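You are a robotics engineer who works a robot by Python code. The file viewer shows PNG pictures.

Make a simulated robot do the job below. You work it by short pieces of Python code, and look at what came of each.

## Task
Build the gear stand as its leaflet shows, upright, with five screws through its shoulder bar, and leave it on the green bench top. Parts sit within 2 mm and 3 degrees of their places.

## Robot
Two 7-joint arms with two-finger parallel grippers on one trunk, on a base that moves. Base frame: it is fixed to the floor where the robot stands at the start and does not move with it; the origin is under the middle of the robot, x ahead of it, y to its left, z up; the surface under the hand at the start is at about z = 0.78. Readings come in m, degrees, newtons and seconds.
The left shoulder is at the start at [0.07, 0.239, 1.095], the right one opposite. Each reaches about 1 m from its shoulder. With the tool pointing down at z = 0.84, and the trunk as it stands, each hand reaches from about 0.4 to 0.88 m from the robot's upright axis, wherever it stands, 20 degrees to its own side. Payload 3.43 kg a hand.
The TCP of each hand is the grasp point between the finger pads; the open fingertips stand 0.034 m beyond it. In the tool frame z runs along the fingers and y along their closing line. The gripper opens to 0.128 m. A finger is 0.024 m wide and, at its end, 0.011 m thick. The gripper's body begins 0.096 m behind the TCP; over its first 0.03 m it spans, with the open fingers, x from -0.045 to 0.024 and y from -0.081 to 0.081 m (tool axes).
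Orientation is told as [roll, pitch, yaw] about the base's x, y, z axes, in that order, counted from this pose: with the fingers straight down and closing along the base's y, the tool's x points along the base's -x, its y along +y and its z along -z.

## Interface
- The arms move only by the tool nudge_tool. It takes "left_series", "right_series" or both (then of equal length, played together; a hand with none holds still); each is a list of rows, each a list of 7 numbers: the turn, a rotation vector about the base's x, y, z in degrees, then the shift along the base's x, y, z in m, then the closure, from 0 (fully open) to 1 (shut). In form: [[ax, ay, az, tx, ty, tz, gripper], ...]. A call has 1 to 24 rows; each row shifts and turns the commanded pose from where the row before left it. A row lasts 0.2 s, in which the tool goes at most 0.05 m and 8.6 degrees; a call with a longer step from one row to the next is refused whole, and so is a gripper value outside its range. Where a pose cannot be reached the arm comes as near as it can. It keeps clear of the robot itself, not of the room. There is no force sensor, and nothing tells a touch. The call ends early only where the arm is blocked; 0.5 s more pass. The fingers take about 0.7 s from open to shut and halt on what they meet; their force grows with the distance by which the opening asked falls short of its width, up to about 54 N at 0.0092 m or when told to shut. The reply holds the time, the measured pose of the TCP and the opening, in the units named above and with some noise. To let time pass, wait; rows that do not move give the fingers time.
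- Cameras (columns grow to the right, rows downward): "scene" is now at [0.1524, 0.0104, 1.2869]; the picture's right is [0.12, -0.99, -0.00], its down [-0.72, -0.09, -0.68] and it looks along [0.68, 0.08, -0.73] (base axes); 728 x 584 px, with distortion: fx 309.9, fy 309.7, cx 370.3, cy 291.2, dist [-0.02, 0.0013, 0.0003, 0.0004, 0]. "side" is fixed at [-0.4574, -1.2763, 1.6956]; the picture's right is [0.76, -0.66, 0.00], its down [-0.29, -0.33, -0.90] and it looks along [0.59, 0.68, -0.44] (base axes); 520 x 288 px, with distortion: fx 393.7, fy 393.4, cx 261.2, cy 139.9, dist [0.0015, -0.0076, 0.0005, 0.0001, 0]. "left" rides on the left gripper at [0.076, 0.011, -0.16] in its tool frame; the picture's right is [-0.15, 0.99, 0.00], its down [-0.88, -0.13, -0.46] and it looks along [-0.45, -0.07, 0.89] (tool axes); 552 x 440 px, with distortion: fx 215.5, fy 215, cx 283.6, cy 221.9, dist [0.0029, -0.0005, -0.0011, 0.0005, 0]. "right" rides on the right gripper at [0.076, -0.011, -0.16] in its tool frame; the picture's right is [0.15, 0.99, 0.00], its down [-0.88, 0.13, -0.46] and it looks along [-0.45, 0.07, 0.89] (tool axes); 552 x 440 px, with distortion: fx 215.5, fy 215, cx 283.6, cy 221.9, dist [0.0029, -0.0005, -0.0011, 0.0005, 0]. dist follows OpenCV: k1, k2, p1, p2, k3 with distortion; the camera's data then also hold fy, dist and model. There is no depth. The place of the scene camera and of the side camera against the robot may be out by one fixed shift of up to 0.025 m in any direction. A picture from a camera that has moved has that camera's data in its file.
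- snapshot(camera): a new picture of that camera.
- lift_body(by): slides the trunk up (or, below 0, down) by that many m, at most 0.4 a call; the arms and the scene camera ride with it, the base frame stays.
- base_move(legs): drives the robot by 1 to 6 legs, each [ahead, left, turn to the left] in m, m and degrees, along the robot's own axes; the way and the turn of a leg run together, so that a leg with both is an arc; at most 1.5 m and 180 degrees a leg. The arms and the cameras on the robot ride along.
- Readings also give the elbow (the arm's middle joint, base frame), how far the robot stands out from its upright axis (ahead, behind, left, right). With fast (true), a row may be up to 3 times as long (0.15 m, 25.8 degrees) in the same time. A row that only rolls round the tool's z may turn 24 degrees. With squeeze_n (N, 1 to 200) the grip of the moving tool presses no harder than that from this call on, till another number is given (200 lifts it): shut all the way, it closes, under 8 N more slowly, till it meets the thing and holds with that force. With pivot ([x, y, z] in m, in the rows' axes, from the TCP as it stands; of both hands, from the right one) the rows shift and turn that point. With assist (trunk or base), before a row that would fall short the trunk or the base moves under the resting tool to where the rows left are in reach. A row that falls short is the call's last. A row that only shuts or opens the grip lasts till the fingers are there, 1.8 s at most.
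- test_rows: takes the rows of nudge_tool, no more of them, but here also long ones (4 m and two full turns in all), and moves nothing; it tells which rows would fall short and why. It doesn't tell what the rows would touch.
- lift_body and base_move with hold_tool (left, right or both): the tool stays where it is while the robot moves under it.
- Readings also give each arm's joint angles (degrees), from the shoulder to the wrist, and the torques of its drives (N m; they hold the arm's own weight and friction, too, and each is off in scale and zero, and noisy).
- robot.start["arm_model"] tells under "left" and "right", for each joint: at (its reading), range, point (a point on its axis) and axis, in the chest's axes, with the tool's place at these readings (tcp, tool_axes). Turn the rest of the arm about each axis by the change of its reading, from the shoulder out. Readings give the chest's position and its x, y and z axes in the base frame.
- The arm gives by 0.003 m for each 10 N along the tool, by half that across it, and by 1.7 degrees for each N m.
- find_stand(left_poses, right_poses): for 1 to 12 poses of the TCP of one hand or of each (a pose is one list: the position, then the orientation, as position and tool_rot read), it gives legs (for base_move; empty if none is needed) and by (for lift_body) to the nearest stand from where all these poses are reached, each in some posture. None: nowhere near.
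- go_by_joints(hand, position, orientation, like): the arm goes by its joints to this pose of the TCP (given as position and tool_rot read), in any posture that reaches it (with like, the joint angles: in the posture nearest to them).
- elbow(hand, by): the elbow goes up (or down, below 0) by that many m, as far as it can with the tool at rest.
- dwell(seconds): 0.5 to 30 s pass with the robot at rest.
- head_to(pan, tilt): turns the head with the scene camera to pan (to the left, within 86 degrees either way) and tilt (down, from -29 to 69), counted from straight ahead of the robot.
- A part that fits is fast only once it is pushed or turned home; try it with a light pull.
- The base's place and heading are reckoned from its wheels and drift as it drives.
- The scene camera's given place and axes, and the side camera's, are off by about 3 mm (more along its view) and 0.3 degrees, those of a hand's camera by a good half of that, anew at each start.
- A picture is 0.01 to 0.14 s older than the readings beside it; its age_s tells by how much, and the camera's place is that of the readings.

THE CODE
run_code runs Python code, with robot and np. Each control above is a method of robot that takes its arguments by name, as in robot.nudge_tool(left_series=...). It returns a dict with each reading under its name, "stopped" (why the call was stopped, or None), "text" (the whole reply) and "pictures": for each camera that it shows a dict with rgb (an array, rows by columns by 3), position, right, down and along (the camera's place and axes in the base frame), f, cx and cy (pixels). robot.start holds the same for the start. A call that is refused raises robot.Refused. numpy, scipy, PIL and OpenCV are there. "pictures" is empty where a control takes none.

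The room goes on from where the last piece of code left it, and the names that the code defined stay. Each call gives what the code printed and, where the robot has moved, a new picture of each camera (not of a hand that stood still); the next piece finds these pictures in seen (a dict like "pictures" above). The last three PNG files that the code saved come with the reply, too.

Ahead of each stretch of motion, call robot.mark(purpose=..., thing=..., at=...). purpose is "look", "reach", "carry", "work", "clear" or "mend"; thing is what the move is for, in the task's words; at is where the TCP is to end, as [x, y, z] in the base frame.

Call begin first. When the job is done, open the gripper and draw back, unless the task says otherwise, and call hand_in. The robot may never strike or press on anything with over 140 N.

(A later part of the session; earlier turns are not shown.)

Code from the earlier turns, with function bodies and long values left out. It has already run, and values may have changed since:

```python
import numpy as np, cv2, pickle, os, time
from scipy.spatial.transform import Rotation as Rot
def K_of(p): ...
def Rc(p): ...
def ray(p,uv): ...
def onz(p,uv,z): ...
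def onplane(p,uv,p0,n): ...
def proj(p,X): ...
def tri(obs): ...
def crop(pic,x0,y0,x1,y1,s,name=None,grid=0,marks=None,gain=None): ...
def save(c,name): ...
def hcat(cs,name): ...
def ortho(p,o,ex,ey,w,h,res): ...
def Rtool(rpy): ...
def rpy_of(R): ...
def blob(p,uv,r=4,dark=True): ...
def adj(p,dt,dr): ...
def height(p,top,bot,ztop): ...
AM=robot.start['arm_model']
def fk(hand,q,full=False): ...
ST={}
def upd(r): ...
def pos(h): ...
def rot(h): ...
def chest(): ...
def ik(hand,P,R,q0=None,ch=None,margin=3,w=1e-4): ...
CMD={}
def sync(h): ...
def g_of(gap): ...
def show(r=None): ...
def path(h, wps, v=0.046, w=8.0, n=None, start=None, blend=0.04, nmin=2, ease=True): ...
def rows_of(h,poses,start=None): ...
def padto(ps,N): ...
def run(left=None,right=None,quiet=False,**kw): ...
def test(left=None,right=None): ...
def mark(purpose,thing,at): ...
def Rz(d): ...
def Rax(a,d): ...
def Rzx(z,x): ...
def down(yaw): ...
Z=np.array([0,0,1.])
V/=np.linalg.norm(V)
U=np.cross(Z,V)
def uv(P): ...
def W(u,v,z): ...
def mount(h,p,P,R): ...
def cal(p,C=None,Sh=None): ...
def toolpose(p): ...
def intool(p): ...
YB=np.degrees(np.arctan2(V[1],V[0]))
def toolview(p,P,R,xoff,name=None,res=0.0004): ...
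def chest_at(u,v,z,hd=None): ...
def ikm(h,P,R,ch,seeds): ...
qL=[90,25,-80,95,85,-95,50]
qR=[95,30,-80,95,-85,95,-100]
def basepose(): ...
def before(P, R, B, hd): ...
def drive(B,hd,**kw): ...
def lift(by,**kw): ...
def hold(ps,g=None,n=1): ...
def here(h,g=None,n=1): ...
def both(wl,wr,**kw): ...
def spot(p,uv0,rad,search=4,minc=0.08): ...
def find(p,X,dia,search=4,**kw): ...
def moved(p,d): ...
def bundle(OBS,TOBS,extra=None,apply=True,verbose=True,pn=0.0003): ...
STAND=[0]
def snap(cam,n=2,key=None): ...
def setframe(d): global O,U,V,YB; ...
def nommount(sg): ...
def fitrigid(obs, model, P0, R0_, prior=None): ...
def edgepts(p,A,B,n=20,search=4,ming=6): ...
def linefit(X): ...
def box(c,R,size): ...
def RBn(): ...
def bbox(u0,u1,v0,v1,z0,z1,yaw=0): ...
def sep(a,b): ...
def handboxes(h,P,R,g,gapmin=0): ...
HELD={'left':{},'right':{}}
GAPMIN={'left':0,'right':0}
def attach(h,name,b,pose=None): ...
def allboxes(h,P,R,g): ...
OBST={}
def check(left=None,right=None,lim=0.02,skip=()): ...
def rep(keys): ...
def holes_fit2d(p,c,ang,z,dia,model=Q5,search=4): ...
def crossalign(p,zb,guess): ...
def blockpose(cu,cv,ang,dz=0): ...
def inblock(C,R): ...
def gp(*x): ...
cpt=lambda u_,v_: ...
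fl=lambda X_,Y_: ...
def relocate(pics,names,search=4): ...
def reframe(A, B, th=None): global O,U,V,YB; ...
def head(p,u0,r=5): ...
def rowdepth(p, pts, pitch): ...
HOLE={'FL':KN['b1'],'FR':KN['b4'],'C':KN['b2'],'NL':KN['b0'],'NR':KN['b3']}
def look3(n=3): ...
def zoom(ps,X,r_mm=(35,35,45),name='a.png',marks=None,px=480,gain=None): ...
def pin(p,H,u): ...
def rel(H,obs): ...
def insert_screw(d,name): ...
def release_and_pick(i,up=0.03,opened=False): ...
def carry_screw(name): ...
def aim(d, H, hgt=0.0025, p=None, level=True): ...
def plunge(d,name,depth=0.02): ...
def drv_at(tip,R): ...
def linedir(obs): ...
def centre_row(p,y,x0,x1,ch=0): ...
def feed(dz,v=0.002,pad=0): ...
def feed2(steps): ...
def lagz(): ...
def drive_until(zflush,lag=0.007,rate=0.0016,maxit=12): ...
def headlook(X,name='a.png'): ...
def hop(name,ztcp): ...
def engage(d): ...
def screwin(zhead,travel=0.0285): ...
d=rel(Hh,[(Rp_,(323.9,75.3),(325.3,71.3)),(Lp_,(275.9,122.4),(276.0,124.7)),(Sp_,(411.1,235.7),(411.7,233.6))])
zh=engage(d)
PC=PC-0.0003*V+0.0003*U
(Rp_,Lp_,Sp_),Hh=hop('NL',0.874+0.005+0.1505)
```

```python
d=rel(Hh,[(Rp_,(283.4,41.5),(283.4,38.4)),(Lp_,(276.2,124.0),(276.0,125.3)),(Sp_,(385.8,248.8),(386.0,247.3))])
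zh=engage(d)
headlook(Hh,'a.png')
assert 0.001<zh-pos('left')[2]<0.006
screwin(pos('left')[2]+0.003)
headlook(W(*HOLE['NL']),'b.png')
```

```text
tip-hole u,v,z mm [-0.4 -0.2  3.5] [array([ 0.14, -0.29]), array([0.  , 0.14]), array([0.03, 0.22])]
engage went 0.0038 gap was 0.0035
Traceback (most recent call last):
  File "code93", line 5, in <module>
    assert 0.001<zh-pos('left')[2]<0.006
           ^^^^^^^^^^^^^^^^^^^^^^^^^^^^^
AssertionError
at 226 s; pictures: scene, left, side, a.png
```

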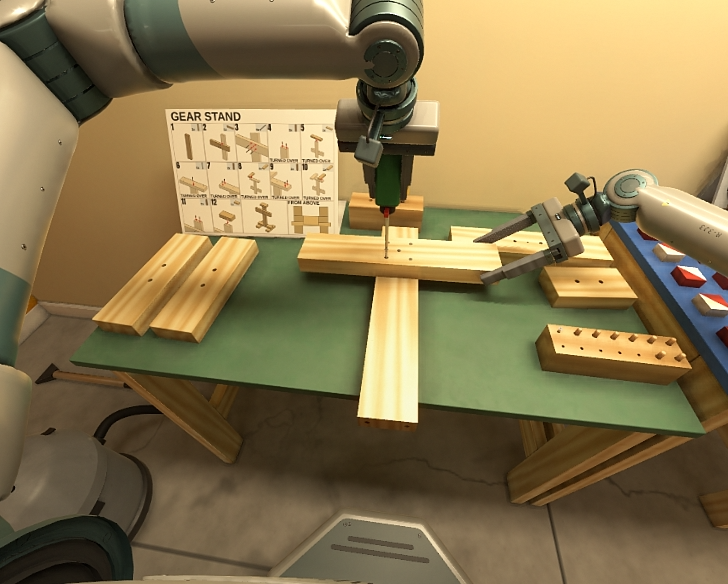

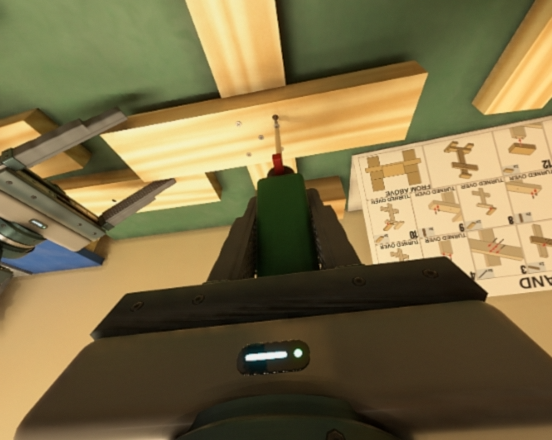

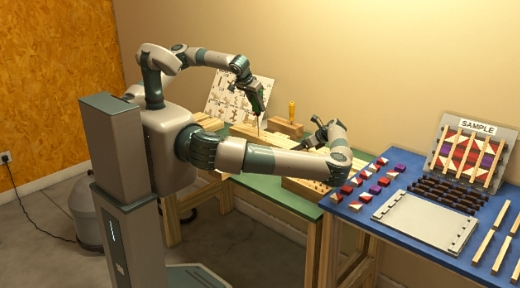

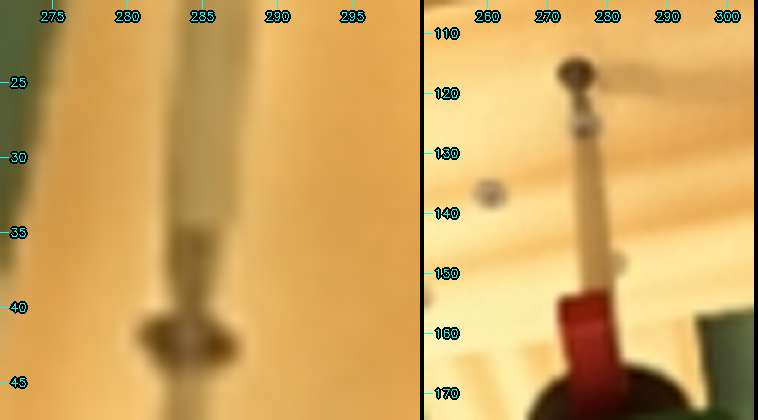

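```python
screwin(pos('left')[2]+0.002,travel=0.027)
headlook(W(*HOLE['NL']),'b.png')
```

```text
t 231.4 z 1.0088 lag mm 12.9 [-0.4, -28.6, 7.9] [11.84, -1.17, 3.34, 1.09, 2.68, 0.5, -0.16]
t 234.3 z 1.0028 lag mm 18.2 [-0.3, -29.0, 8.4] [7.71, -2.02, 0.82, 3.53, 3.25, 0.92, -0.39]
   rate 2.07 rem 1.2
t 235.2 z 1.0012 lag mm 17.1 [-0.4, -28.8, 8.7] [8.53, -1.59, 0.68, 1.73, 3.09, 0.91, -0.5]
   rate 1.78 rem -0.4
t 236.0 z 1.0012 lag mm 18.0 [-0.4, -28.7, 8.7] [7.36, -3.22, 0.34, 2.48, 3.02, 0.69, -0.54]
   rate 0.0 rem -0.4
at 236 s; pictures: scene, left, side, b.png
```

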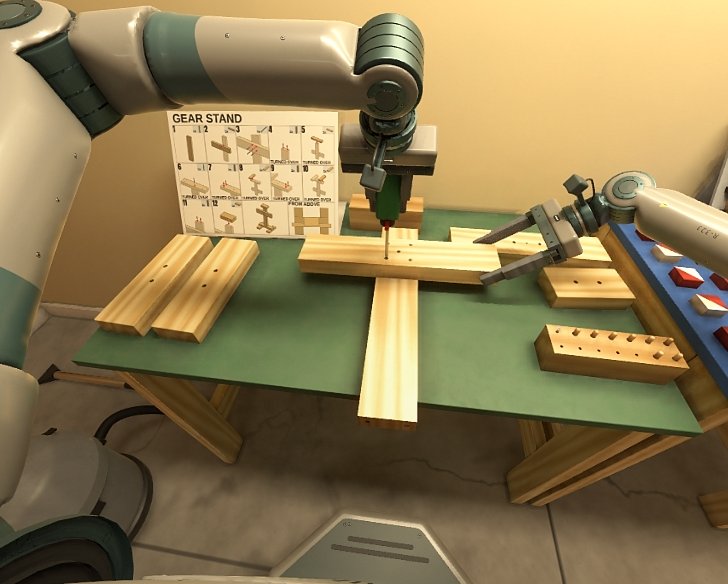

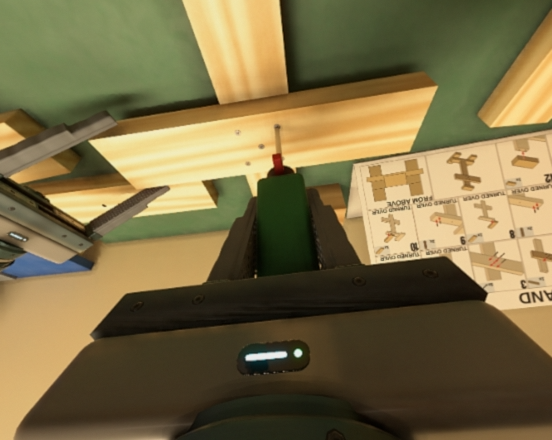

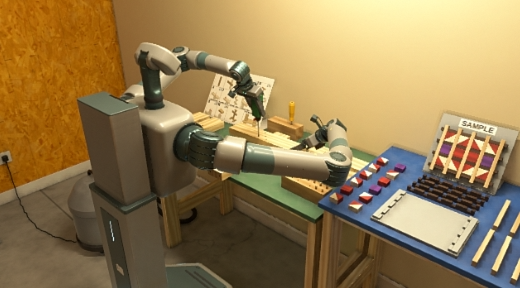

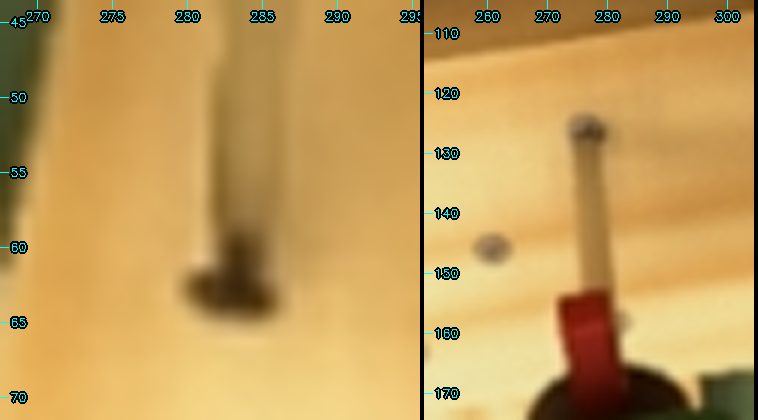

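```python
for n in HOLE: OBST.pop('s'+n,None)
P0,R0_=CMD['left'];Pm=pos('left')
tipoff=W(*HOLE['NL'])+0.001*V-0.0027*Z-np.r_[P0[:2],1.0012];print(np.array([tipoff@U,tipoff@V,tipoff[2]]))
T=Rax(U,1.3);Rv2=T@R0_;tipoff2=T@tipoff;print(np.array([tipoff2@U,tipoff2@V,tipoff2[2]]))
Hb=W(0.042,0.4985,0.8465);Pt=Hb+0.007*Z-tipoff2
HELD['left']={};attach('left','drv',box(P0+0.0*Z,RBn(),[.044,.05,.14]));attach('left','bit',box(P0+tipoff*0.73,RBn(),[.007,.007,.082]))
up=P0.copy();up[2]=1.03
pl=path('left',[(up,),(Pt+0.022*Z-0.02*V,Rv2),(Pt,)],v=0.035,blend=0.012)
res=check(left=pl,frm=3)
mark('carry','power driver',Pt-0.07*Z)
r=run(left=pl)
Rp_,Lp_,Sp_=look3(3);zoom([Rp_,Lp_,Sp_],Hb+0.005*Z,(22,26,32))
crop(Rp_,265,50,335,105,14,'b.png',grid=5)
o=np.array([spot(Rp_,u,3,2) for u in[(282.5,62.5),(320.5,69),(300.3,77.7),(278.3,87),(319.7,94)]]);print(o);Y=uv(onz(Rp_,o,.852));print(Y,Y[[0,1,3,4]].mean(0))
```

```text
[-0.0011  0.0059 -0.1519]
[-0.0011  0.0024 -0.152 ]
rows 11 near: l.bit/block 7@10
left [0.8801 0.1326 1.0057] [0.0, -26.9, 6.9] gap 0.0419 err mm [-0.8  0.5  0.2] deg [ 0.1 -0.3 -0.2] q [102.0, 13.7, -93.1, 57.2, 81.2, -76.3, 44.6]
right [ 0.7124 -0.1744  0.8619] [-0.1, 51.9, -82.3] gap 0.1036 err mm [-1.6  1.3  3. ] deg [-0.1  0.   0.1] q [73.1, 49.1, -75.7, 87.0, -55.6, 63.0, -65.4]
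t 238.8 chest [0.0435, -0.0765, 1.0939] base [0.0358, -0.0737, 7.5]
[[282.2287  62.4317]
 [320.3577  69.3072]
 [300.3325  78.003 ]
 [278.3126  87.3138]
 [319.5562  94.5374]]
[[-0.0192  0.2644  0.852 ]
 [-0.0186  0.3142  0.852 ]
 [-0.0438  0.2898  0.852 ]
 [-0.0686  0.2652  0.852 ]
 [-0.0683  0.315   0.852 ]] [-0.0437  0.2897  0.852 ]
at 239 s; pictures: scene, left, side, a.png, b.png
```

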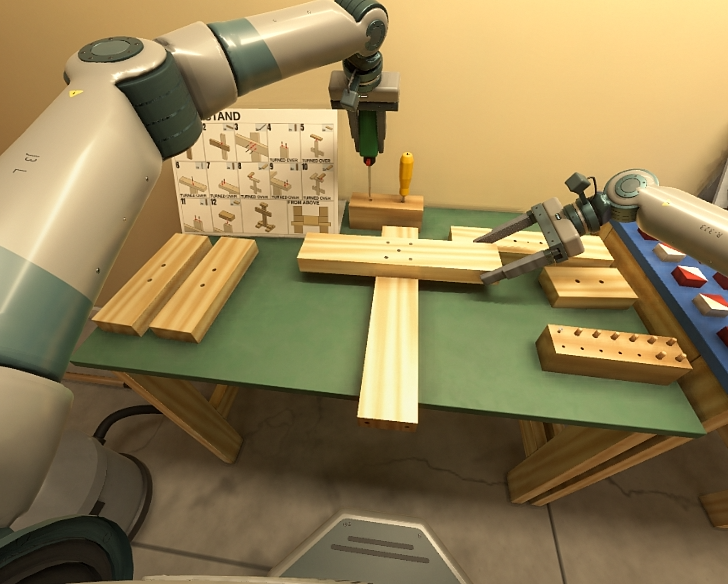

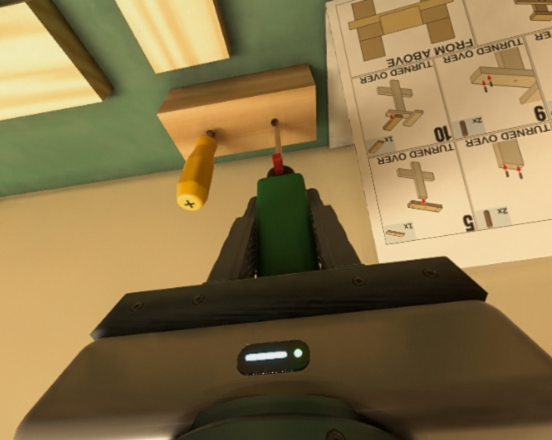

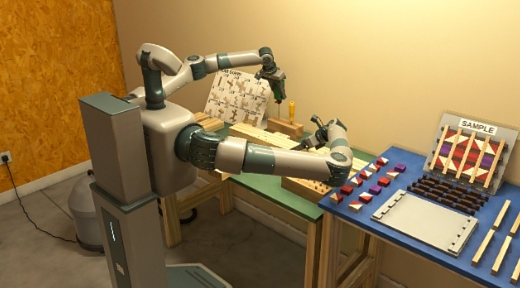

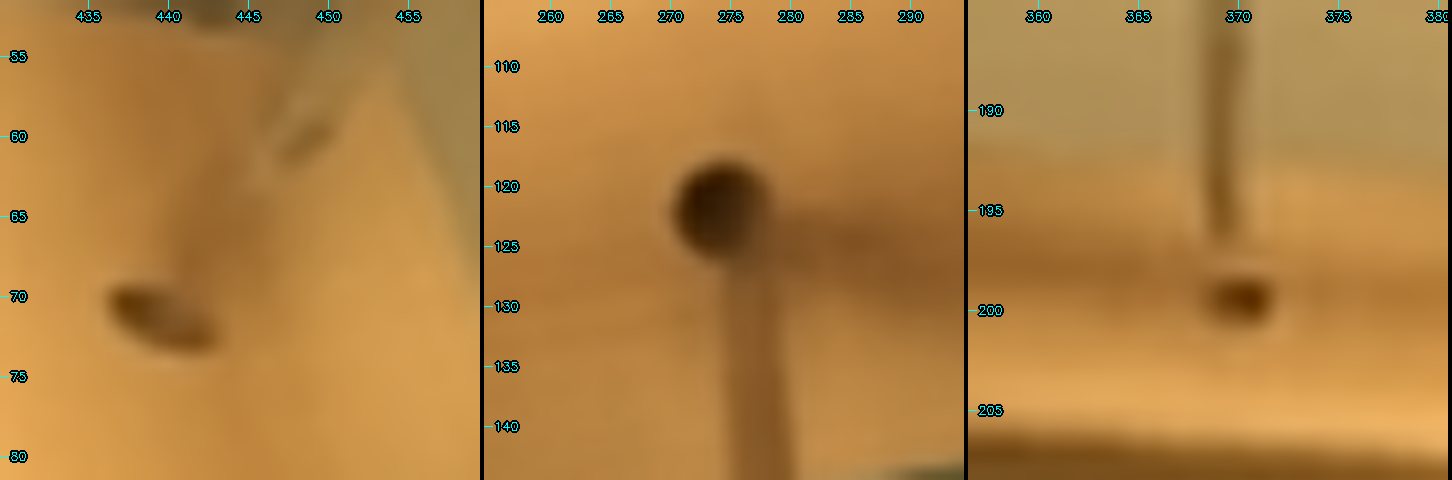

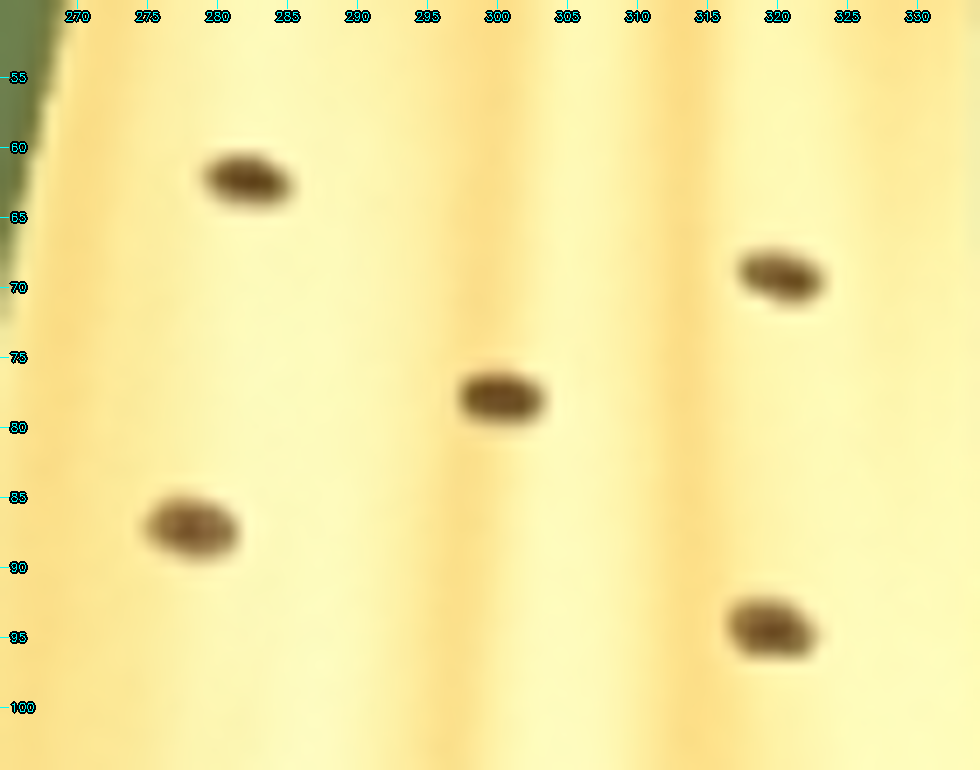

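```python
d=rel(Hb,[(Rp_,(439.7,71.3),(444,64.5)),(Lp_,(274.3,122),(276,125)),(Sp_,(370,199.6),(369.2,197.3))])
P0,R0_=CMD['left'];P1=P0-d*[1,1,0];z0=pos('left')[2]
pl=path('left',[(P1-0.004*Z,),(P1-(d[2]+0.0655)*Z,)],v=0.012,blend=0.003)
pl=[(P1-0.002*Z,R0_,1)]+path('left',[(P1-(d[2]+0.0655)*Z,)],v=0.013,start=(P1-0.002*Z,R0_,1))
r=run(left=pl);print(z0-pos('left')[2],d[2]+.0655,ST['left_joint torques'])
```

```text
tip-hole u,v,z mm [ 2.  -0.1  7.6] [array([-0.57,  0.51]), array([ 0.09, -0.12]), array([ 0.03, -0.35])]
left [0.8802 0.1306 0.9337] [0.0, -26.8, 6.9] gap 0.0419 err mm [-1.   0.4  1.3] deg [ 0.1 -0.2 -0.2] q [96.4, 14.8, -93.8, 60.3, 76.6, -72.3, 47.9]
right [ 0.7125 -0.1745  0.8617] [-0.1, 51.9, -82.3] gap 0.1036 err mm [-1.5  1.2  2.8] deg [-0.1  0.   0.1] q [73.1, 49.0, -75.7, 86.9, -55.6, 63.0, -65.4]
t 241.1 chest [0.0433, -0.0765, 1.094] base [0.0358, -0.0737, 7.5]
0.07200000000000006 0.07312854668197544 [32.7, -0.44, 11.66, 0.55, -0.03, 0.62, 0.25]
at 241 s; pictures: scene, left, side
```

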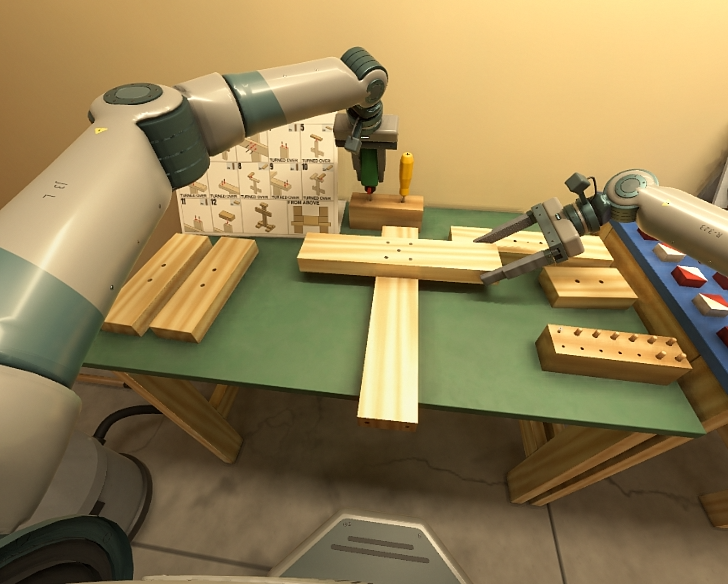

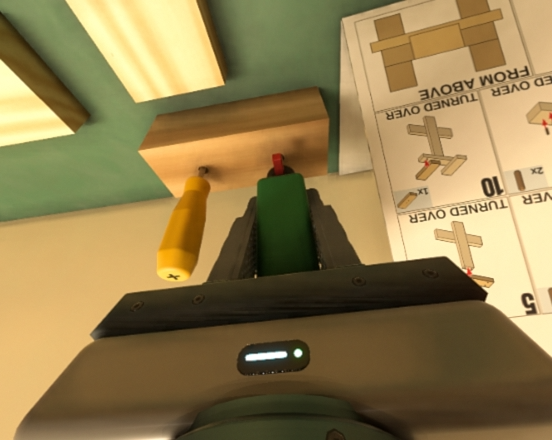

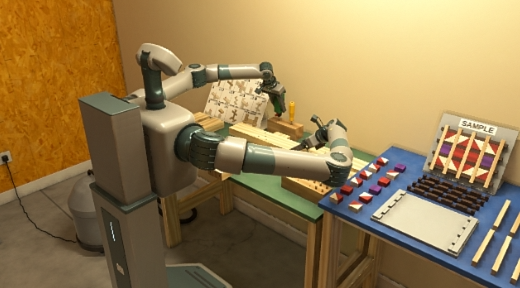

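```python
def tilt(deg,toward=None,x=None):
    t=V if toward is None else toward
    return Rzx(t*np.sin(np.radians(deg))-Z*np.cos(np.radians(deg)),(-t*np.cos(np.radians(deg))-Z*np.sin(np.radians(deg))) if x is None else x)
def ikrep(h,P,R,ch,q0):
    q,e=ik(h,P,R,q0,ch);_,_,pts,_=fk(h,q,True);w=ch[0]+pts@ch[1].T
    return '%s %.4f elbow %s wrist(robot) %s'%(q.round(0),e,uv(w[3]).round(2),pts[5].round(2))
for st_ in [(-0.06,-0.62,1.095),(-0.06,-0.62,1.2),(0.0,-0.62,1.2),(-0.06,-0.66,1.15)]:
    ch=chest_at(*st_);print(st_)
    for nm,h,P,R,q0 in [('dow far-left','right',W(-.362,.121,.872),down(YB),qR),('dow right','right',W(-.51,.117,.872),down(YB),qR),
       ('preL','right',W(-.019,-.125,.7955),tilt(90),[40,40,-60,120,-60,70,-100]),('inR','right',W(-.079,-.10,.7955),tilt(90),[40,40,-60,120,-60,70,-100]),
       ('hold','left',W(-.048,-.012,.816),tilt(12),qL)]:
        print('  ',nm,ikrep(h,P,R,ch,q0))
```

```text
(-0.06, -0.62, 1.095)
   dow far-left [  89.   35.  -87.   67.  -92.   93. -147.] 0.0000 elbow [-0.52 -0.18  1.09] wrist(robot) [ 0.74 -0.3   0.01]
   dow right [  89.   43.  -87.   59.  -92.   92. -165.] 0.0000 elbow [-0.57 -0.22  1.1 ] wrist(robot) [ 0.73 -0.45  0.01]
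   preL [  98.  -20. -144.  121. -152.  112.  -19.] 0.0745 elbow [-0.13 -0.16  1.13] wrist(robot) [ 0.3   0.04 -0.24]
   inR [  96.   -9. -144.  124. -161.  112.  -25.] 0.0792 elbow [-0.21 -0.13  1.12] wrist(robot) [ 0.33 -0.   -0.24]
   hold [ 82.  18. -87. 101.  71. -91.  82.] 0.0000 elbow [ 0.28 -0.14  1.04] wrist(robot) [ 0.55  0.01 -0.05]
(-0.06, -0.62, 1.2)
   dow far-left [  81.   34.  -89.   65.  -95.   84. -148.] 0.0000 elbow [-0.51 -0.18  1.15] wrist(robot) [ 0.74 -0.3  -0.09]
   dow right [  81.   42.  -88.   56.  -93.   83. -166.] 0.0000 elbow [-0.56 -0.21  1.15] wrist(robot) [ 0.73 -0.45 -0.09]
   preL [ -10.   12.  -25.  111. -161.    9. -169.] 0.2165 elbow [-0.37 -0.59  0.78] wrist(robot) [ 0.32 -0.16 -0.41]
   inR [ -10.   14.  -21.  113. -161.   10. -169.] 0.1892 elbow [-0.39 -0.59  0.78] wrist(robot) [ 0.33 -0.2  -0.4 ]
   hold [ 71.  17. -88.  97.  60. -86.  80.] 0.0000 elbow [ 0.28 -0.15  1.07] wrist(robot) [ 0.55  0.01 -0.15]
(0.0, -0.62, 1.2)
   dow far-left [  81.   38.  -89.   62.  -94.   83. -155.] 0.0000 elbow [-0.47 -0.2   1.15] wrist(robot) [ 0.74 -0.36 -0.09]
   dow right [  83.   45.  -94.   54.  -90.   80. -169.] 0.0155 elbow [-0.52 -0.23  1.16] wrist(robot) [ 0.72 -0.5  -0.09]
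   preL [ -14.   14.  -20.  115. -161.   10. -169.] 0.1930 elbow [-0.33 -0.62  0.79] wrist(robot) [ 0.31 -0.2  -0.4 ]
   inR [ -14.   16.  -16.  116. -161.   10. -169.] 0.1650 elbow [-0.35 -0.62  0.79] wrist(robot) [ 0.32 -0.24 -0.39]
   hold [ 72.  10. -89.  90.  60. -86.  82.] 0.0000 elbow [ 0.28 -0.14  1.07] wrist(robot) [ 0.55 -0.05 -0.15]
(-0.06, -0.66, 1.15)
   dow far-left [  85.   28.  -88.   53.  -93.   88. -156.] 0.0000 elbow [-0.47 -0.2   1.12] wrist(robot) [ 0.78 -0.3  -0.04]
   dow right [  87.   37.  -92.   47.  -90.   85. -169.] 0.0106 elbow [-0.53 -0.23  1.13] wrist(robot) [ 0.76 -0.44 -0.04]
   preL [  87.  -16. -144.  109. -161.  112.  -28.] 0.0626 elbow [-0.16 -0.19  1.1 ] wrist(robot) [ 0.33  0.06 -0.31]
   inR [  -4.   14.  -19.  117. -161.   21. -169.] 0.1834 elbow [-0.39 -0.59  0.73] wrist(robot) [ 0.37 -0.2  -0.34]
   hold [ 76.  16. -86.  91.  65. -87.  75.] 0.0000 elbow [ 0.27 -0.18  1.05] wrist(robot) [ 0.59  0.01 -0.1 ]
at 241 s; pictures: none, as the robot has not moved
```

```python
lib7=r'''
def fkfast(hand,q):
    m=AMF[hand];Rm=np.eye(3);t=np.zeros(3);pts=np.zeros((7,3));axs=np.zeros((7,3));a=np.radians(np.asarray(q)-m['at'])
    for i in range(7):
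        pts[i]=Rm@m['p'][i]+t;axs[i]=Rm@m['a'][i];K=m['K'][i];Ri=np.eye(3)+np.sin(a[i])*K+(1-np.cos(a[i]))*m['K2'][i]
        t=t+Rm@(m['p'][i]-Ri@m['p'][i]);Rm=Rm@Ri
    return Rm@m['tcp']+t,Rm@m['R'],pts,axs
AMF={}
for h in('left','right'):
    a=np.array(AM[h]['axis']);a=a/np.linalg.norm(a,axis=1,keepdims=True);K=[np.array([[0,-x[2],x[1]],[x[2],0,-x[0]],[-x[1],x[0],0]]) for x in a]
    u_,_,v_=np.linalg.svd(np.array(AM[h]['tool_axes']).T)
    AMF[h]=dict(a=a,p=np.array(AM[h]['point']),K=K,K2=[k@k for k in K],at=np.array(AM[h]['at']),tcp=np.array(AM[h]['tcp']),R=u_@v_,rg=np.array(AM[h]['range']))
def ik(hand,P,R,q0=None,ch=None,margin=3,it=40,centre=0.0):
    c,A=chest() if ch is None else ch
    Pc=A.T@(np.array(P)-c);Rcc=A.T@R;rg=AMF[hand]['rg'];lo=rg[:,0]+margin;hi=rg[:,1]-margin
    q=np.clip(np.array(ST[hand+'_joint angles'] if q0 is None else q0,float),lo,hi)
    for k in range(it):
        p,r,pts,axs=fkfast(hand,q);e=np.r_[Pc-p,0.3*cv2.Rodrigues(Rcc@r.T)[0].ravel()];n=np.linalg.norm(e)
        if n<2e-4: break
        J=np.vstack([np.cross(axs,p-pts).T,0.3*axs.T]);free=np.ones(7)
        for _ in range(2):
            Jf=J*free;dq=Jf.T@np.linalg.solve(Jf@Jf.T+2e-4*np.eye(6),e*min(1,0.08/n))
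            bad=((q<=lo)&(dq<0))|((q>=hi)&(dq>0))
            if not bad.any(): break
            free[bad]=0
        q=np.clip(q+np.degrees(dq),lo,hi)
    return q,n
def allik(h,P,R,ch,n=60,seed=0):
    rg=AMF[h]['rg'];rs=np.random.RandomState(seed);out=[]
    for k in range(n):
        q0=np.array([rs.uniform(-30,120),rs.uniform(0,90),rs.uniform(-120,30),rs.uniform(40,130),rs.uniform(-160,160),rs.uniform(-100,100),rs.uniform(-160,160)])
        q,e=ik(h,P,R,q0,ch,it=50)
        if e<5e-4 and abs(q[2]+45)<100: out.append(q)
    return np.array(out).reshape(-1,7)
def summ(h,Q,ch,m=4):
    for sg in(1,-1):
        S=Q[Q[:,5]*sg>0]
        if not len(S): continue
        el=np.array([uv(ch[0]+ch[1]@fkfast(h,q)[2][3]) for q in S]);o=np.argsort(el[:,2])
        for i in o[np.unique(np.round(np.linspace(0,len(o)-1,m)).astype(int))]: print('     ',S[i].round(0),'elbow',el[i].round(2))
def track(h,poses,q0=None,ch=None):
    q=q0;Q=[];E=[]
    for p in poses:
        q,e=ik(h,p[0],p[1],q,ch);Q.append(q);E.append(e)
    Q=np.array(Q);print(h,'max err %.4f'%max(E),'at',int(np.argmax(E)),'end',Q[-1].round(0),'min',Q.min(0).round(0),'max',Q.max(0).round(0),'step',np.abs(np.diff(Q,axis=0)).max().round(0));return Q
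'''
open('lib7.py','w').write(lib7);exec(lib7)
t=time.time()
ch=chest_at(-0.08,-0.63,1.13)
for nm,R in [('cam below',Rzx(V,-Z)),('cam above',Rzx(V,Z)),('cam left',Rzx(V,U)),('cam right',Rzx(V,-U))]:
    print(nm);summ('right',allik('right',W(-.05,-.12,.7955),R,ch),ch,3)
for y in(0,-90,90,180):
    print('pick yaw',y);summ('right',allik('right',W(-.42,.12,.872),down(YB+y),ch,40),ch,2)
print(time.time()-t)
```

```text
cam below
      [  -1.    3.  -53.  114.  106.   57. -116.] elbow [-0.31 -0.55  0.7 ]
      [ -21.  -20.  -29.  114.  100.   21. -129.] elbow [-0.16 -0.67  0.75]
      [  44.   12. -104.  114.  129.  108.  -90.] elbow [-0.38 -0.27  0.82]
      [  0.   3. -55. 114. -74. -58.  64.] elbow [-0.32 -0.54  0.7 ]
      [-19. -17. -32. 114. -80. -25.  53.] elbow [-0.18 -0.66  0.74]
      [  48.   11. -109.  114.  -47. -112.   93.] elbow [-0.37 -0.25  0.84]
cam above
      [ -1.   3. -54. 114. 106.  57.  64.] elbow [-0.31 -0.55  0.7 ]
      [-21. -20. -29. 114. 100.  21.  50.] elbow [-0.16 -0.67  0.75]
      [  46.   11. -107.  114.  132.  111.   92.] elbow [-0.37 -0.26  0.83]
      [   2.    5.  -57.  114.  -73.  -62. -115.] elbow [-0.33 -0.52  0.7 ]
      [ -21.  -20.  -29.  114.  -80.  -21. -129.] elbow [-0.16 -0.67  0.75]
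      [  48.   11. -109.  114.  -47. -112.  -87.] elbow [-0.37 -0.25  0.84]
cam left
      [ -0.   3. -55. 114. 106.  58. -26.] elbow [-0.32 -0.54  0.7 ]
      [ 24.  13. -82. 114. 117.  88. -14.] elbow [-0.38 -0.38  0.74]
      [  48.   11. -108.  114.  133.  112.    3.] elbow [-0.37 -0.25  0.84]
      [ -0.   3. -55. 114. -74. -58. 154.] elbow [-0.32 -0.54  0.7 ]
      [-21. -20. -29. 114. -80. -21. 141.] elbow [-0.16 -0.67  0.75]
      [ 28.  13. -87. 114. -61. -93. 169.] elbow [-0.39 -0.36  0.76]
cam right
      [  0.   4. -55. 114. 107.  59. 154.] elbow [-0.32 -0.54  0.7 ]
      [  8.   8. -65. 114. 110.  70. 159.] elbow [-0.35 -0.48  0.71]
      [ 28.  13. -87. 114. 119.  93. 169.] elbow [-0.39 -0.36  0.76]
      [ -1.   2. -53. 114. -74. -56. -26.] elbow [-0.31 -0.55  0.7 ]
      [-21. -20. -29. 114. -80. -21. -39.] elbow [-0.16 -0.67  0.75]
      [  44.   12. -104.  114.  -51. -108.   -0.] elbow [-0.38 -0.27  0.82]
pick yaw 0
      [ 69. -12.  46.  63. 129. 112. 145.] elbow [-0.26 -0.16  1.  ]
      [ 109.   27. -141.   63.  -52.   64. -161.] elbow [-0.49 -0.18  1.24]
      [  69.  -12.   47.   63.  -52. -112.  -35.] elbow [-0.25 -0.16  1.  ]
      [ 110.   26. -143.   63.  130.  -63.   18.] elbow [-0.49 -0.18  1.24]
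pick yaw -90
      [  67.   28.  -40.   63. -128.  111.  -71.] elbow [-0.5  -0.19  1.  ]
      [ 108.   28. -138.   63.  -55.   66.  -70.] elbow [-0.5  -0.18  1.23]
      [  69.  -11.   46.   63.  -51. -112.   55.] elbow [-0.26 -0.16  1.  ]
      [ 110.   26. -143.   63.  130.  -63.  108.] elbow [-0.49 -0.18  1.24]
pick yaw 90
      [ 69. -12.  46.  63. 129. 112.  55.] elbow [-0.26 -0.16  1.  ]
      [ 109.   27. -142.   63.  -51.   64.  108.] elbow [-0.49 -0.18  1.24]
      [  70.  -12.   48.   63.  -53. -111. -126.] elbow [-0.25 -0.16  1.01]
      [ 109.   27. -142.   63.  129.  -64.  -72.] elbow [-0.49 -0.18  1.24]
pick yaw 180
      [  67.   28.  -41.   63. -128.  111.   19.] elbow [-0.5  -0.19  1.  ]
      [ 110.   26. -144.   63.  -49.   63.   17.] elbow [-0.49 -0.18  1.24]
      [  67.   27.  -40.   63.   52. -112. -161.] elbow [-0.5  -0.19  1.  ]
      [ 103.   32. -125.   63.  114.  -72. -157.] elbow [-0.52 -0.19  1.2 ]
7.580237865447998
at 241 s; pictures: none, as the robot has not moved
```

```python
GP=np.array([0.0055,0,0.0275])   # grip point on a finger's corner, tool frame
DAX=np.array([1,0,1])/np.sqrt(2)
Rpick=tilt(45)
def Rins(az):
    s=-Z*np.cos(np.radians(az))+U*np.sin(np.radians(az));return Rzx(V+s,V-s)
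for st_ in [(-0.06,-0.52,1.095),(-0.0,-0.52,1.095),(-0.06,-0.58,1.095)]:
    ch=chest_at(*st_);print(st_)
    Pp_=W(-.362,.121,.8445)-Rpick@GP
    q0,e=ik('right',Pp_,Rpick,qR,ch);print(' pick',ikrep('right',Pp_,Rpick,ch,qR))
    print(' pick far right',ikrep('right',W(-.51,.117,.8445)-Rpick@GP,Rpick,ch,qR))
    for az in(0,60,90):
        Ri=Rins(az);Pi=W(-.019,-.095,.7955)-Ri@GP
        ps=path('right',[(Pp_+0.05*Z,),(Pi-0.08*V+0.07*Z-0.05*U,Rax(Ri[:,2],-2)@Ri),(Pi,Ri)],start=(Pp_,Rpick,1))
        print('  az',az,'turn',np.degrees(Rot.from_matrix(Ri@Rpick.T).magnitude()).round(),end=' ');Q=track('right',ps,q0,ch);print('      ',ikrep('right',Pi,Ri,ch,Q[-1]))
    print(' hold',ikrep('left',W(-.048,-.012,.816),tilt(12),ch,qL))
```

```text
(-0.06, -0.52, 1.095)
 pick [  81.   61.  -90.  129. -142.   72. -104.] 0.0000 elbow [-0.66 -0.22  1.06] wrist(robot) [ 0.45 -0.3  -0.06]
 pick far right [  78.   78.  -87.  120. -133.   54. -124.] 0.0000 elbow [-0.71 -0.33  1.07] wrist(robot) [ 0.45 -0.45 -0.06]
  az 0 turn 180.0 right max err 0.0833 at 17 end [ 108.  -18. -126.  138. -126.   92.  163.] min [  80.  -20. -126.  129. -139.   73. -105.] max [ 128.   62.  -82.  141. -105.   98.  165.] step 15.0
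       [ 108.  -18. -126.  138. -126.   92.  163.] 0.0000 elbow [-0.14 -0.07  1.2 ] wrist(robot) [ 0.23  0.04 -0.12]
  az 60 turn 139.0 right max err 0.2763 at 16 end [ 104.  -20. -144.  141. -161.  105. -137.] min [  26.  -20. -144.  129. -161.   50. -169.] max [ 104.   62.  -37.  141. -137.  112. -105.] step 58.0
       [ 104.  -20. -144.  141. -161.  105. -137.] 0.1050 elbow [-0.13 -0.06  1.17] wrist(robot) [ 0.24 -0.03 -0.18]
  az 90 turn 120.0 right max err 0.3971 at 18 end [  53.   56.  -79.  141. -161.   50. -169.] min [  -0.   15. -100.  129. -161.   21. -169.] max [  86.   73.   -1.  141. -138.   88. -105.] step 53.0
       [  53.   56.  -79.  141. -161.   50. -169.] 0.3750 elbow [-0.64 -0.23  0.94] wrist(robot) [ 0.35 -0.25 -0.15]
 hold [ 81.  19. -88. 118.  70. -95.  98.] 0.0000 elbow [ 0.29 -0.04  1.03] wrist(robot) [ 0.45  0.01 -0.05]
(-0.0, -0.52, 1.095)
 pick [  79.   69.  -88.  126. -139.   64. -111.] 0.0000 elbow [-0.63 -0.27  1.06] wrist(robot) [ 0.45 -0.36 -0.06]
 pick far right [  77.   83.  -86.  114. -126.   47. -134.] 0.0002 elbow [-0.66 -0.37  1.08] wrist(robot) [ 0.45 -0.51 -0.06]
  az 0 turn 180.0 right max err 0.1178 at 19 end [ 113.  -18. -133.  141. -128.   86.  169.] min [  79.  -20. -133.  126. -137.   65. -112.] max [ 127.   69.  -81.  141. -104.   88.  169.] step 15.0
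       [ 113.  -18. -133.  141. -128.   86.  169.] 0.0251 elbow [-0.08 -0.08  1.23] wrist(robot) [ 0.24  0.01 -0.12]
  az 60 turn 139.0 right max err 0.3837 at 22 end [  58.   49.  -84.  141. -161.   97. -169.] min [  28.   36. -134.  126. -161.   25. -169.] max [ 110.   81.  -42.  141. -135.   97. -112.] step 33.0
       [  95.   30. -127.  141. -161.   79. -169.] 0.2892 elbow [-0.43 -0.07  1.11] wrist(robot) [ 0.35 -0.15 -0.13]
  az 90 turn 120.0 right max err 0.3967 at 20 end [  25.   69.  -53.  141. -161.   32. -169.] min [ -11.   42.  -94.  126. -161.    6. -169.] max [  83.   84.   -8.  141. -136.   71. -112.] step 54.0
       [  46.   70.  -73.  141. -161.   31. -169.] 0.3688 elbow [-0.63 -0.32  0.98] wrist(robot) [ 0.34 -0.33 -0.15]
 hold [ 81.  11. -89. 112.  70. -95. 100.] 0.0001 elbow [ 0.29 -0.03  1.03] wrist(robot) [ 0.45 -0.05 -0.05]
(-0.06, -0.58, 1.095)
 pick [  81.   57.  -89.  118. -139.   67. -109.] 0.0000 elbow [-0.64 -0.25  1.06] wrist(robot) [ 0.51 -0.3  -0.06]
 pick far right [  79.   72.  -86.  110. -129.   52. -128.] 0.0000 elbow [-0.69 -0.35  1.07] wrist(robot) [ 0.51 -0.45 -0.06]
  az 0 turn 180.0 right max err 0.0491 at 20 end [ 109.  -11. -128.  132. -130.   86.  154.] min [  72.  -12. -128.  118. -142.   68. -110.] max [ 115.   57.  -74.  141. -115.  107.  157.] step 15.0
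       [ 109.  -11. -128.  132. -130.   86.  154.] 0.0002 elbow [-0.19 -0.11  1.21] wrist(robot) [ 0.29  0.04 -0.12]
  az 60 turn 139.0 right max err 0.3513 at 20 end [ 102.    8. -127.  141. -161.   84. -169.] min [  41.    8. -127.  118. -161.   60. -169.] max [ 102.   59.  -45.  141. -136.   96. -110.] step 37.0
       [ 100.   10. -125.  141. -161.   84. -169.] 0.1502 elbow [-0.35 -0.09  1.15] wrist(robot) [ 0.31 -0.05 -0.11]
  az 90 turn 120.0 right max err 0.3842 at 18 end [  52.   56.  -76.  141. -161.   57. -169.] min [  -3.   15.  -93.  118. -161.   31. -169.] max [  85.   67.    6.  141. -136.   92. -110.] step 50.0
       [  52.   56.  -76.  141. -161.   57. -169.] 0.3834 elbow [-0.63 -0.3   0.94] wrist(robot) [ 0.36 -0.25 -0.14]
 hold [ 81.  19. -87. 108.  70. -92.  88.] 0.0000 elbow [ 0.29 -0.1   1.04] wrist(robot) [ 0.51  0.01 -0.05]
at 241 s; pictures: none, as the robot has not moved
```

```python
qRB=[81,57,-89,118,41,-67,71]
for st_ in [(-0.06,-0.58,1.095),(0.02,-0.58,1.095),(0.02,-0.62,1.05)]:
    ch=chest_at(*st_);print(st_)
    Pp_=W(-.362,.121,.8445)-Rpick@GP
    q0,e=ik('right',Pp_,Rpick,qRB,ch);print(' pick',ikrep('right',Pp_,Rpick,ch,qRB))
    print(' pick far right',ikrep('right',W(-.51,.117,.8445)-Rpick@GP,Rpick,ch,qRB))
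    for az in(0,60,90):
        Ri=Rins(az);Pi=W(-.019,-.095,.7955)-Ri@GP
        ps=path('right',[(Pp_+0.05*Z,),(Pi-0.03*V+0.07*Z-0.08*U,Rax(Ri[:,2],2)@Ri),(Pi,Ri)],start=(Pp_,Rpick,1))
        print('  az',az,end=' ');Q=track('right',ps,q0,ch);print('      ',ikrep('right',Pi,Ri,ch,Q[-1]))
    print(' hold',ikrep('left',W(-.048,-.012,.816),tilt(12),ch,qL))
```

```text
(-0.06, -0.58, 1.095)
 pick [ 81.  57. -89. 118.  41. -67.  71.] 0.0000 elbow [-0.64 -0.25  1.06] wrist(robot) [ 0.51 -0.3  -0.06]
 pick far right [ 82.  72. -90. 110.  51. -51.  53.] 0.0001 elbow [-0.69 -0.35  1.07] wrist(robot) [ 0.51 -0.45 -0.06]
  az 0 right max err 0.0380 at 22 end [ 100.   -5. -121.  132.   47.  -96.  -35.] min [  83.   -5. -121.  118.   41.  -97.  -35.] max [108.  57. -88. 141.  56. -68.  70.] step 5.0
       [ 100.   -5. -121.  132.   47.  -96.  -35.] 0.0001 elbow [-0.23 -0.09  1.16] wrist(robot) [ 0.29  0.04 -0.12]
  az 60 right max err 0.0729 at 18 end [  82.   21. -131.  141.  -21.  -82.   -4.] min [  82.   21. -135.  118.  -33.  -82.   -4.] max [ 90.  57. -88. 141.  44. -62.  70.] step 9.0
       [  82.   21. -131.  141.  -21.  -82.   -4.] 0.0001 elbow [-0.43 -0.11  1.02] wrist(robot) [ 0.29 -0.12 -0.21]
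  az 90 right max err 0.0278 at 11 end [  71.   27. -133.  131.  -55.  -77.   23.] min [  71.   27. -137.  118.  -61.  -77.   22.] max [ 85.  58. -88. 141.  44. -68.  70.] step 10.0
       [  71.   27. -133.  131.  -55.  -77.   23.] 0.0001 elbow [-0.47 -0.15  0.95] wrist(robot) [ 0.29 -0.14 -0.3 ]
 hold [ 81.  19. -87. 108.  70. -92.  88.] 0.0000 elbow [ 0.29 -0.1   1.04] wrist(robot) [ 0.51  0.01 -0.05]
(0.02, -0.58, 1.095)
 pick [ 81.  65. -89. 114.  45. -59.  62.] 0.0001 elbow [-0.59 -0.31  1.07] wrist(robot) [ 0.51 -0.38 -0.06]
 pick far right [ 83.  76. -91. 102.  60. -44.  39.] 0.0000 elbow [-0.63 -0.38  1.08] wrist(robot) [ 0.51 -0.53 -0.06]
  az 0 right max err 0.0775 at 23 end [  99.    6. -124.  141.   40.  -98.  -37.] min [  83.    6. -124.  115.   40.  -98.  -40.] max [112.  66. -88. 141.  55. -60.  61.] step 6.0
       [  98.    6. -124.  141.   40.  -98.  -37.] 0.0043 elbow [-0.23 -0.08  1.14] wrist(robot) [ 0.29 -0.04 -0.12]
  az 60 right max err 0.0680 at 18 end [  75.   42. -125.  141.  -29.  -64.  -12.] min [  75.   42. -125.  115.  -38.  -64.  -12.] max [ 86.  69. -88. 141.  48. -37.  61.] step 12.0
       [  75.   42. -125.  141.  -29.  -64.  -12.] 0.0163 elbow [-0.48 -0.19  0.99] wrist(robot) [ 0.3  -0.2  -0.22]
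  az 90 right max err 0.0194 at 11 end [  61.   46. -121.  133.  -65.  -59.   22.] min [  61.   46. -123.  115.  -71.  -62.   22.] max [ 85.  70. -88. 141.  48. -51.  61.] step 10.0
       [  61.   46. -121.  133.  -65.  -59.   22.] 0.0002 elbow [-0.51 -0.24  0.93] wrist(robot) [ 0.29 -0.22 -0.3 ]
 hold [ 82.   8. -88. 100.  70. -92.  91.] 0.0001 elbow [ 0.29 -0.09  1.04] wrist(robot) [ 0.51 -0.07 -0.05]
(0.02, -0.62, 1.05)
 pick [ 86.  62. -88. 107.  52. -60.  56.] 0.0000 elbow [-0.58 -0.32  1.04] wrist(robot) [ 0.55 -0.38 -0.02]
 pick far right [ 87.  72. -89.  96.  67. -48.  33.] 0.0000 elbow [-0.62 -0.39  1.04] wrist(robot) [ 0.55 -0.53 -0.02]
  az 0 right max err 0.0503 at 23 end [ 108.    9. -123.  139.   45.  -89.  -41.] min [  88.    9. -123.  108.   45.  -89.  -49.] max [118.  62. -87. 141.  58. -61.  55.] step 6.0
       [ 108.    9. -123.  139.   45.  -89.  -41.] 0.0001 elbow [-0.26 -0.14  1.17] wrist(robot) [ 0.33 -0.04 -0.07]
  az 60 right max err 0.0572 at 18 end [  86.   42. -124.  141.  -19.  -60.  -10.] min [  85.   42. -125.  108.  -20.  -63.  -10.] max [ 97.  68. -87. 141.  55. -33.  55.] step 12.0
       [  86.   42. -124.  141.  -20.  -60.  -10.] 0.0122 elbow [-0.49 -0.22  1.01] wrist(robot) [ 0.34 -0.2  -0.17]
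  az 90 right max err 0.0171 at 15 end [  66.   48. -115.  134.  -56.  -53.   21.] min [  66.   48. -115.  108.  -60.  -63.   21.] max [ 90.  68. -87. 141.  54. -43.  55.] step 9.0
       [  66.   48. -115.  134.  -56.  -53.   21.] 0.0002 elbow [-0.52 -0.28  0.91] wrist(robot) [ 0.33 -0.22 -0.25]
 hold [ 86.   7. -85.  93.  74. -93.  84.] 0.0000 elbow [ 0.28 -0.12  1.02] wrist(robot) [ 0.55 -0.07 -0.  ]
at 241 s; pictures: none, as the robot has not moved
```

```python
for st_ in [(0.0,-0.70,1.095),(0.0,-0.76,1.095),(-0.06,-0.72,1.095)]:
    ch=chest_at(*st_);print(st_)
    Pp_=W(-.362,.121,.8445)-Rpick@GP
    q0,e=ik('right',Pp_,Rpick,qRB,ch);print(' pick',ikrep('right',Pp_,Rpick,ch,qRB))
    print(' pick far right',ikrep('right',W(-.51,.117,.8445)-Rpick@GP,Rpick,ch,qRB))
    for az,uu in((70,-.019),(90,-.019),(90,-.079)):
        Ri=Rins(az);Pi=W(uu,-.095,.7955)-Ri@GP
        ps=path('right',[(Pp_+0.05*Z,),(Pi-0.01*V+0.07*Z-0.05*U,Rax(Ri[:,2],2)@Ri),(Pi,Ri)],start=(Pp_,Rpick,1))
        print('  az',az,end=' ');Q=track('right',ps,q0,ch);print('      ',ikrep('right',Pi,Ri,ch,Q[-1]))
    print(' hold',ikrep('left',W(-.048,-.012,.816),tilt(12),ch,qL))
import inspect;print([m for m in dir(robot) if not m.startswith('_')])
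```

```text
(0.0, -0.7, 1.095)
 pick [ 83.  51. -90.  91.  51. -53.  53.] 0.0001 elbow [-0.55 -0.34  1.06] wrist(robot) [ 0.63 -0.36 -0.06]
 pick far right [ 84.  60. -91.  80.  67. -42.  30.] 0.0000 elbow [-0.59 -0.39  1.07] wrist(robot) [ 0.63 -0.51 -0.06]
  az 70 right max err 0.0002 at 21 end [  75.   41. -115.  124.  -31.  -46.    2.] min [  75.   41. -116.   91.  -31.  -56.    1.] max [ 87.  56. -89. 132.  53. -43.  52.] step 7.0
       [  75.   41. -115.  124.  -31.  -46.    2.] 0.0002 elbow [-0.5  -0.3   0.99] wrist(robot) [ 0.41 -0.19 -0.24]
  az 90 right max err 0.0002 at 19 end [  62.   43. -107.  117.  -60.  -44.   30.] min [  62.   43. -107.   91.  -60.  -56.   30.] max [ 86.  56. -89. 127.  53. -41.  55.] step 9.0
       [  62.   43. -107.  117.  -60.  -44.   30.] 0.0002 elbow [-0.51 -0.34  0.93] wrist(robot) [ 0.41 -0.2  -0.3 ]
  az 90 right max err 0.0002 at 19 end [  57.   51. -101.  118.  -68.  -36.   37.] min [  57.   51. -101.   91.  -68.  -56.   37.] max [ 86.  62. -89. 126.  53. -33.  54.] step 9.0
       [  57.   51. -101.  118.  -68.  -36.   37.] 0.0002 elbow [-0.55 -0.39  0.93] wrist(robot) [ 0.41 -0.26 -0.3 ]
 hold [ 83.   7. -86.  77.  71. -87.  71.] 0.0000 elbow [ 0.26 -0.2   1.04] wrist(robot) [ 0.63 -0.05 -0.05]
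(0.0, -0.76, 1.095)
 pick [ 84.  44. -90.  76.  57. -49.  45.] 0.0001 elbow [-0.51 -0.36  1.06] wrist(robot) [ 0.69 -0.36 -0.06]
 pick far right [ 85.  51. -91.  64.  75. -41.  20.] 0.0001 elbow [-0.55 -0.4   1.07] wrist(robot) [ 0.69 -0.51 -0.06]
  az 70 right max err 0.0002 at 21 end [  76.   40. -112.  115.  -31.  -38.    4.] min [  76.   40. -113.   77.  -31.  -52.    4.] max [ 88.  52. -89. 122.  58. -35.  44.] step 7.0
       [  76.   40. -112.  115.  -31.  -38.    4.] 0.0002 elbow [-0.49 -0.36  1.  ] wrist(robot) [ 0.47 -0.19 -0.24]
  az 90 right max err 0.0002 at 19 end [  61.   41. -100.  108.  -62.  -35.   35.] min [  61.   41. -100.   77.  -62.  -52.   35.] max [ 87.  52. -89. 118.  58. -33.  52.] step 9.0
       [  61.   41. -100.  108.  -62.  -35.   35.] 0.0002 elbow [-0.5  -0.39  0.92] wrist(robot) [ 0.47 -0.2  -0.3 ]
  az 90 right max err 0.0002 at 19 end [ 55.  48. -92. 109. -72. -28.  43.] min [ 55.  44. -92.  77. -72. -52.  43.] max [ 87.  58. -89. 117.  58. -25.  50.] step 9.0
       [ 55.  48. -92. 109. -72. -28.  43.] 0.0002 elbow [-0.54 -0.44  0.92] wrist(robot) [ 0.47 -0.26 -0.3 ]
 hold [ 83.   2. -86.  61.  72. -84.  59.] 0.0002 elbow [ 0.22 -0.26  1.05] wrist(robot) [ 0.69 -0.05 -0.05]
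(-0.06, -0.72, 1.095)
 pick [ 83.  44. -89.  89.  49. -57.  57.] 0.0001 elbow [-0.57 -0.32  1.06] wrist(robot) [ 0.65 -0.3  -0.06]
 pick far right [ 84.  55. -91.  81.  61. -46.  38.] 0.0001 elbow [-0.63 -0.38  1.07] wrist(robot) [ 0.65 -0.45 -0.06]
  az 70 right max err 0.0002 at 21 end [  80.   30. -120.  119.  -28.  -52.    7.] min [  80.   30. -120.   89.  -28.  -60.    7.] max [ 87.  47. -89. 128.  51. -50.  56.] step 6.0
       [  80.   30. -120.  119.  -28.  -52.    7.] 0.0002 elbow [-0.49 -0.28  1.01] wrist(robot) [ 0.43 -0.13 -0.24]
  az 90 right max err 0.0002 at 19 end [  68.   33. -114.  113.  -54.  -51.   31.] min [  68.   33. -114.   89.  -54.  -60.   30.] max [ 86.  48. -89. 124.  50. -49.  59.] step 8.0
       [  68.   33. -114.  113.  -54.  -51.   31.] 0.0002 elbow [-0.5  -0.31  0.94] wrist(robot) [ 0.43 -0.14 -0.3 ]
  az 90 right max err 0.0002 at 19 end [  64.   42. -109.  115.  -60.  -43.   34.] min [  64.   42. -109.   89.  -60.  -59.   34.] max [ 86.  52. -89. 124.  50. -41.  58.] step 8.0
       [  64.   42. -109.  115.  -60.  -43.   34.] 0.0002 elbow [-0.56 -0.35  0.94] wrist(robot) [ 0.43 -0.2  -0.3 ]
 hold [ 82.  13. -86.  79.  71. -86.  66.] 0.0000 elbow [ 0.25 -0.23  1.04] wrist(robot) [ 0.65  0.01 -0.05]
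['Refused', 'start']
at 241 s; pictures: none, as the robot has not moved
```

```python
mark('clear','power driver',CMD['left'][0]-0.1*CMD['left'][1][:,2])
HELD['left']={};GAPMIN['left']=0
r=run(left=here('left',g_of(0.068)),quiet=True)
OBST['driver']=bbox(.018,.064,.473,.521,.88,1.003)
B3=W(-0.02,-0.72,0);hd=YB
Rhold=tilt(12);Phold=W(-0.0497,-0.012,0.8165)
PL,RL=before(Phold+0.13*Z,Rhold,B3,hd);print(uv(PL))
P0,R0_=CMD['left'];Q0,S0_=CMD['right']
wl=[(P0-0.115*R0_[:,2],None,g_of(0.068)),(PL,RL,g_of(0.116))]
wr=[(Q0-0.05*S0_[:,2]+0.02*Z,None,g_of(0.104)),(Q0-0.08*U+0.11*Z,None,g_of(0.02))]
d=both(wl,wr,blend=0.02);res=check(**d)
assert min(v[0] for v in res.values())>0.003
r=run(**d)
mark('reach','post',Phold)
r=drive(B3,hd);STAND[0]=3
Rp_,Lp_,Sp_=look3(3)
```

```text
[-0.0815  0.3402  0.9465]
rows 9 near: r.fin+1/shoulder 6@0, r.tip+1/shoulder 6@0, l.tip+1/driver 7@3, r.tip-1/shoulder 9@0, r.fin-1/shoulder 9@0, l.fin-1/driver 11@0, l.tip-1/driver 11@0, l.fin+1/driver 11@0, l.fin-1/yellow 15@0, r.tip+1/base 16@0, l.tip-1/yellow 19@3
left [ 0.7395 -0.01    0.9471] [-0.1, -11.9, 7.5] gap 0.1161 err mm [-2.1  0.7  0.6] deg [-0.1  0.1 -0. ] q [99.6, 9.2, -92.2, 76.7, 88.2, -86.8, 67.8]
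right [ 0.7225 -0.2555  0.9706] [-0.2, 51.8, -82.5] gap 0.0798 err mm [-1.4 -0.4  1.7] deg [-0.2  0.1 -0. ] q [81.3, 54.6, -72.3, 83.0, -50.1, 75.9, -65.1]
t 244.1 chest [0.0423, -0.0778, 1.0968] base [0.0358, -0.0737, 7.5]
left [ 0.389  -0.0217  0.9462] [-0.1, -12.0, 7.1] gap 0.1161 err mm [0. 0. 0.] deg [0. 0. 0.] q [99.6, 9.2, -92.2, 76.7, 88.2, -86.8, 67.7]
right [ 0.3697 -0.2659  0.9695] [-0.4, 51.9, -83.1] gap 0.0282 err mm [0. 0. 0.] deg [0. 0. 0.] q [81.2, 54.5, -72.1, 82.9, -50.1, 76.1, -65.1]
t 247.5 chest [-0.3082, -0.0843, 1.0955] base [-0.3117, -0.0851, 6.9]
base uv [-0.0256 -0.7143  0.    ]
at 248 s; pictures: scene, right, left, side
```

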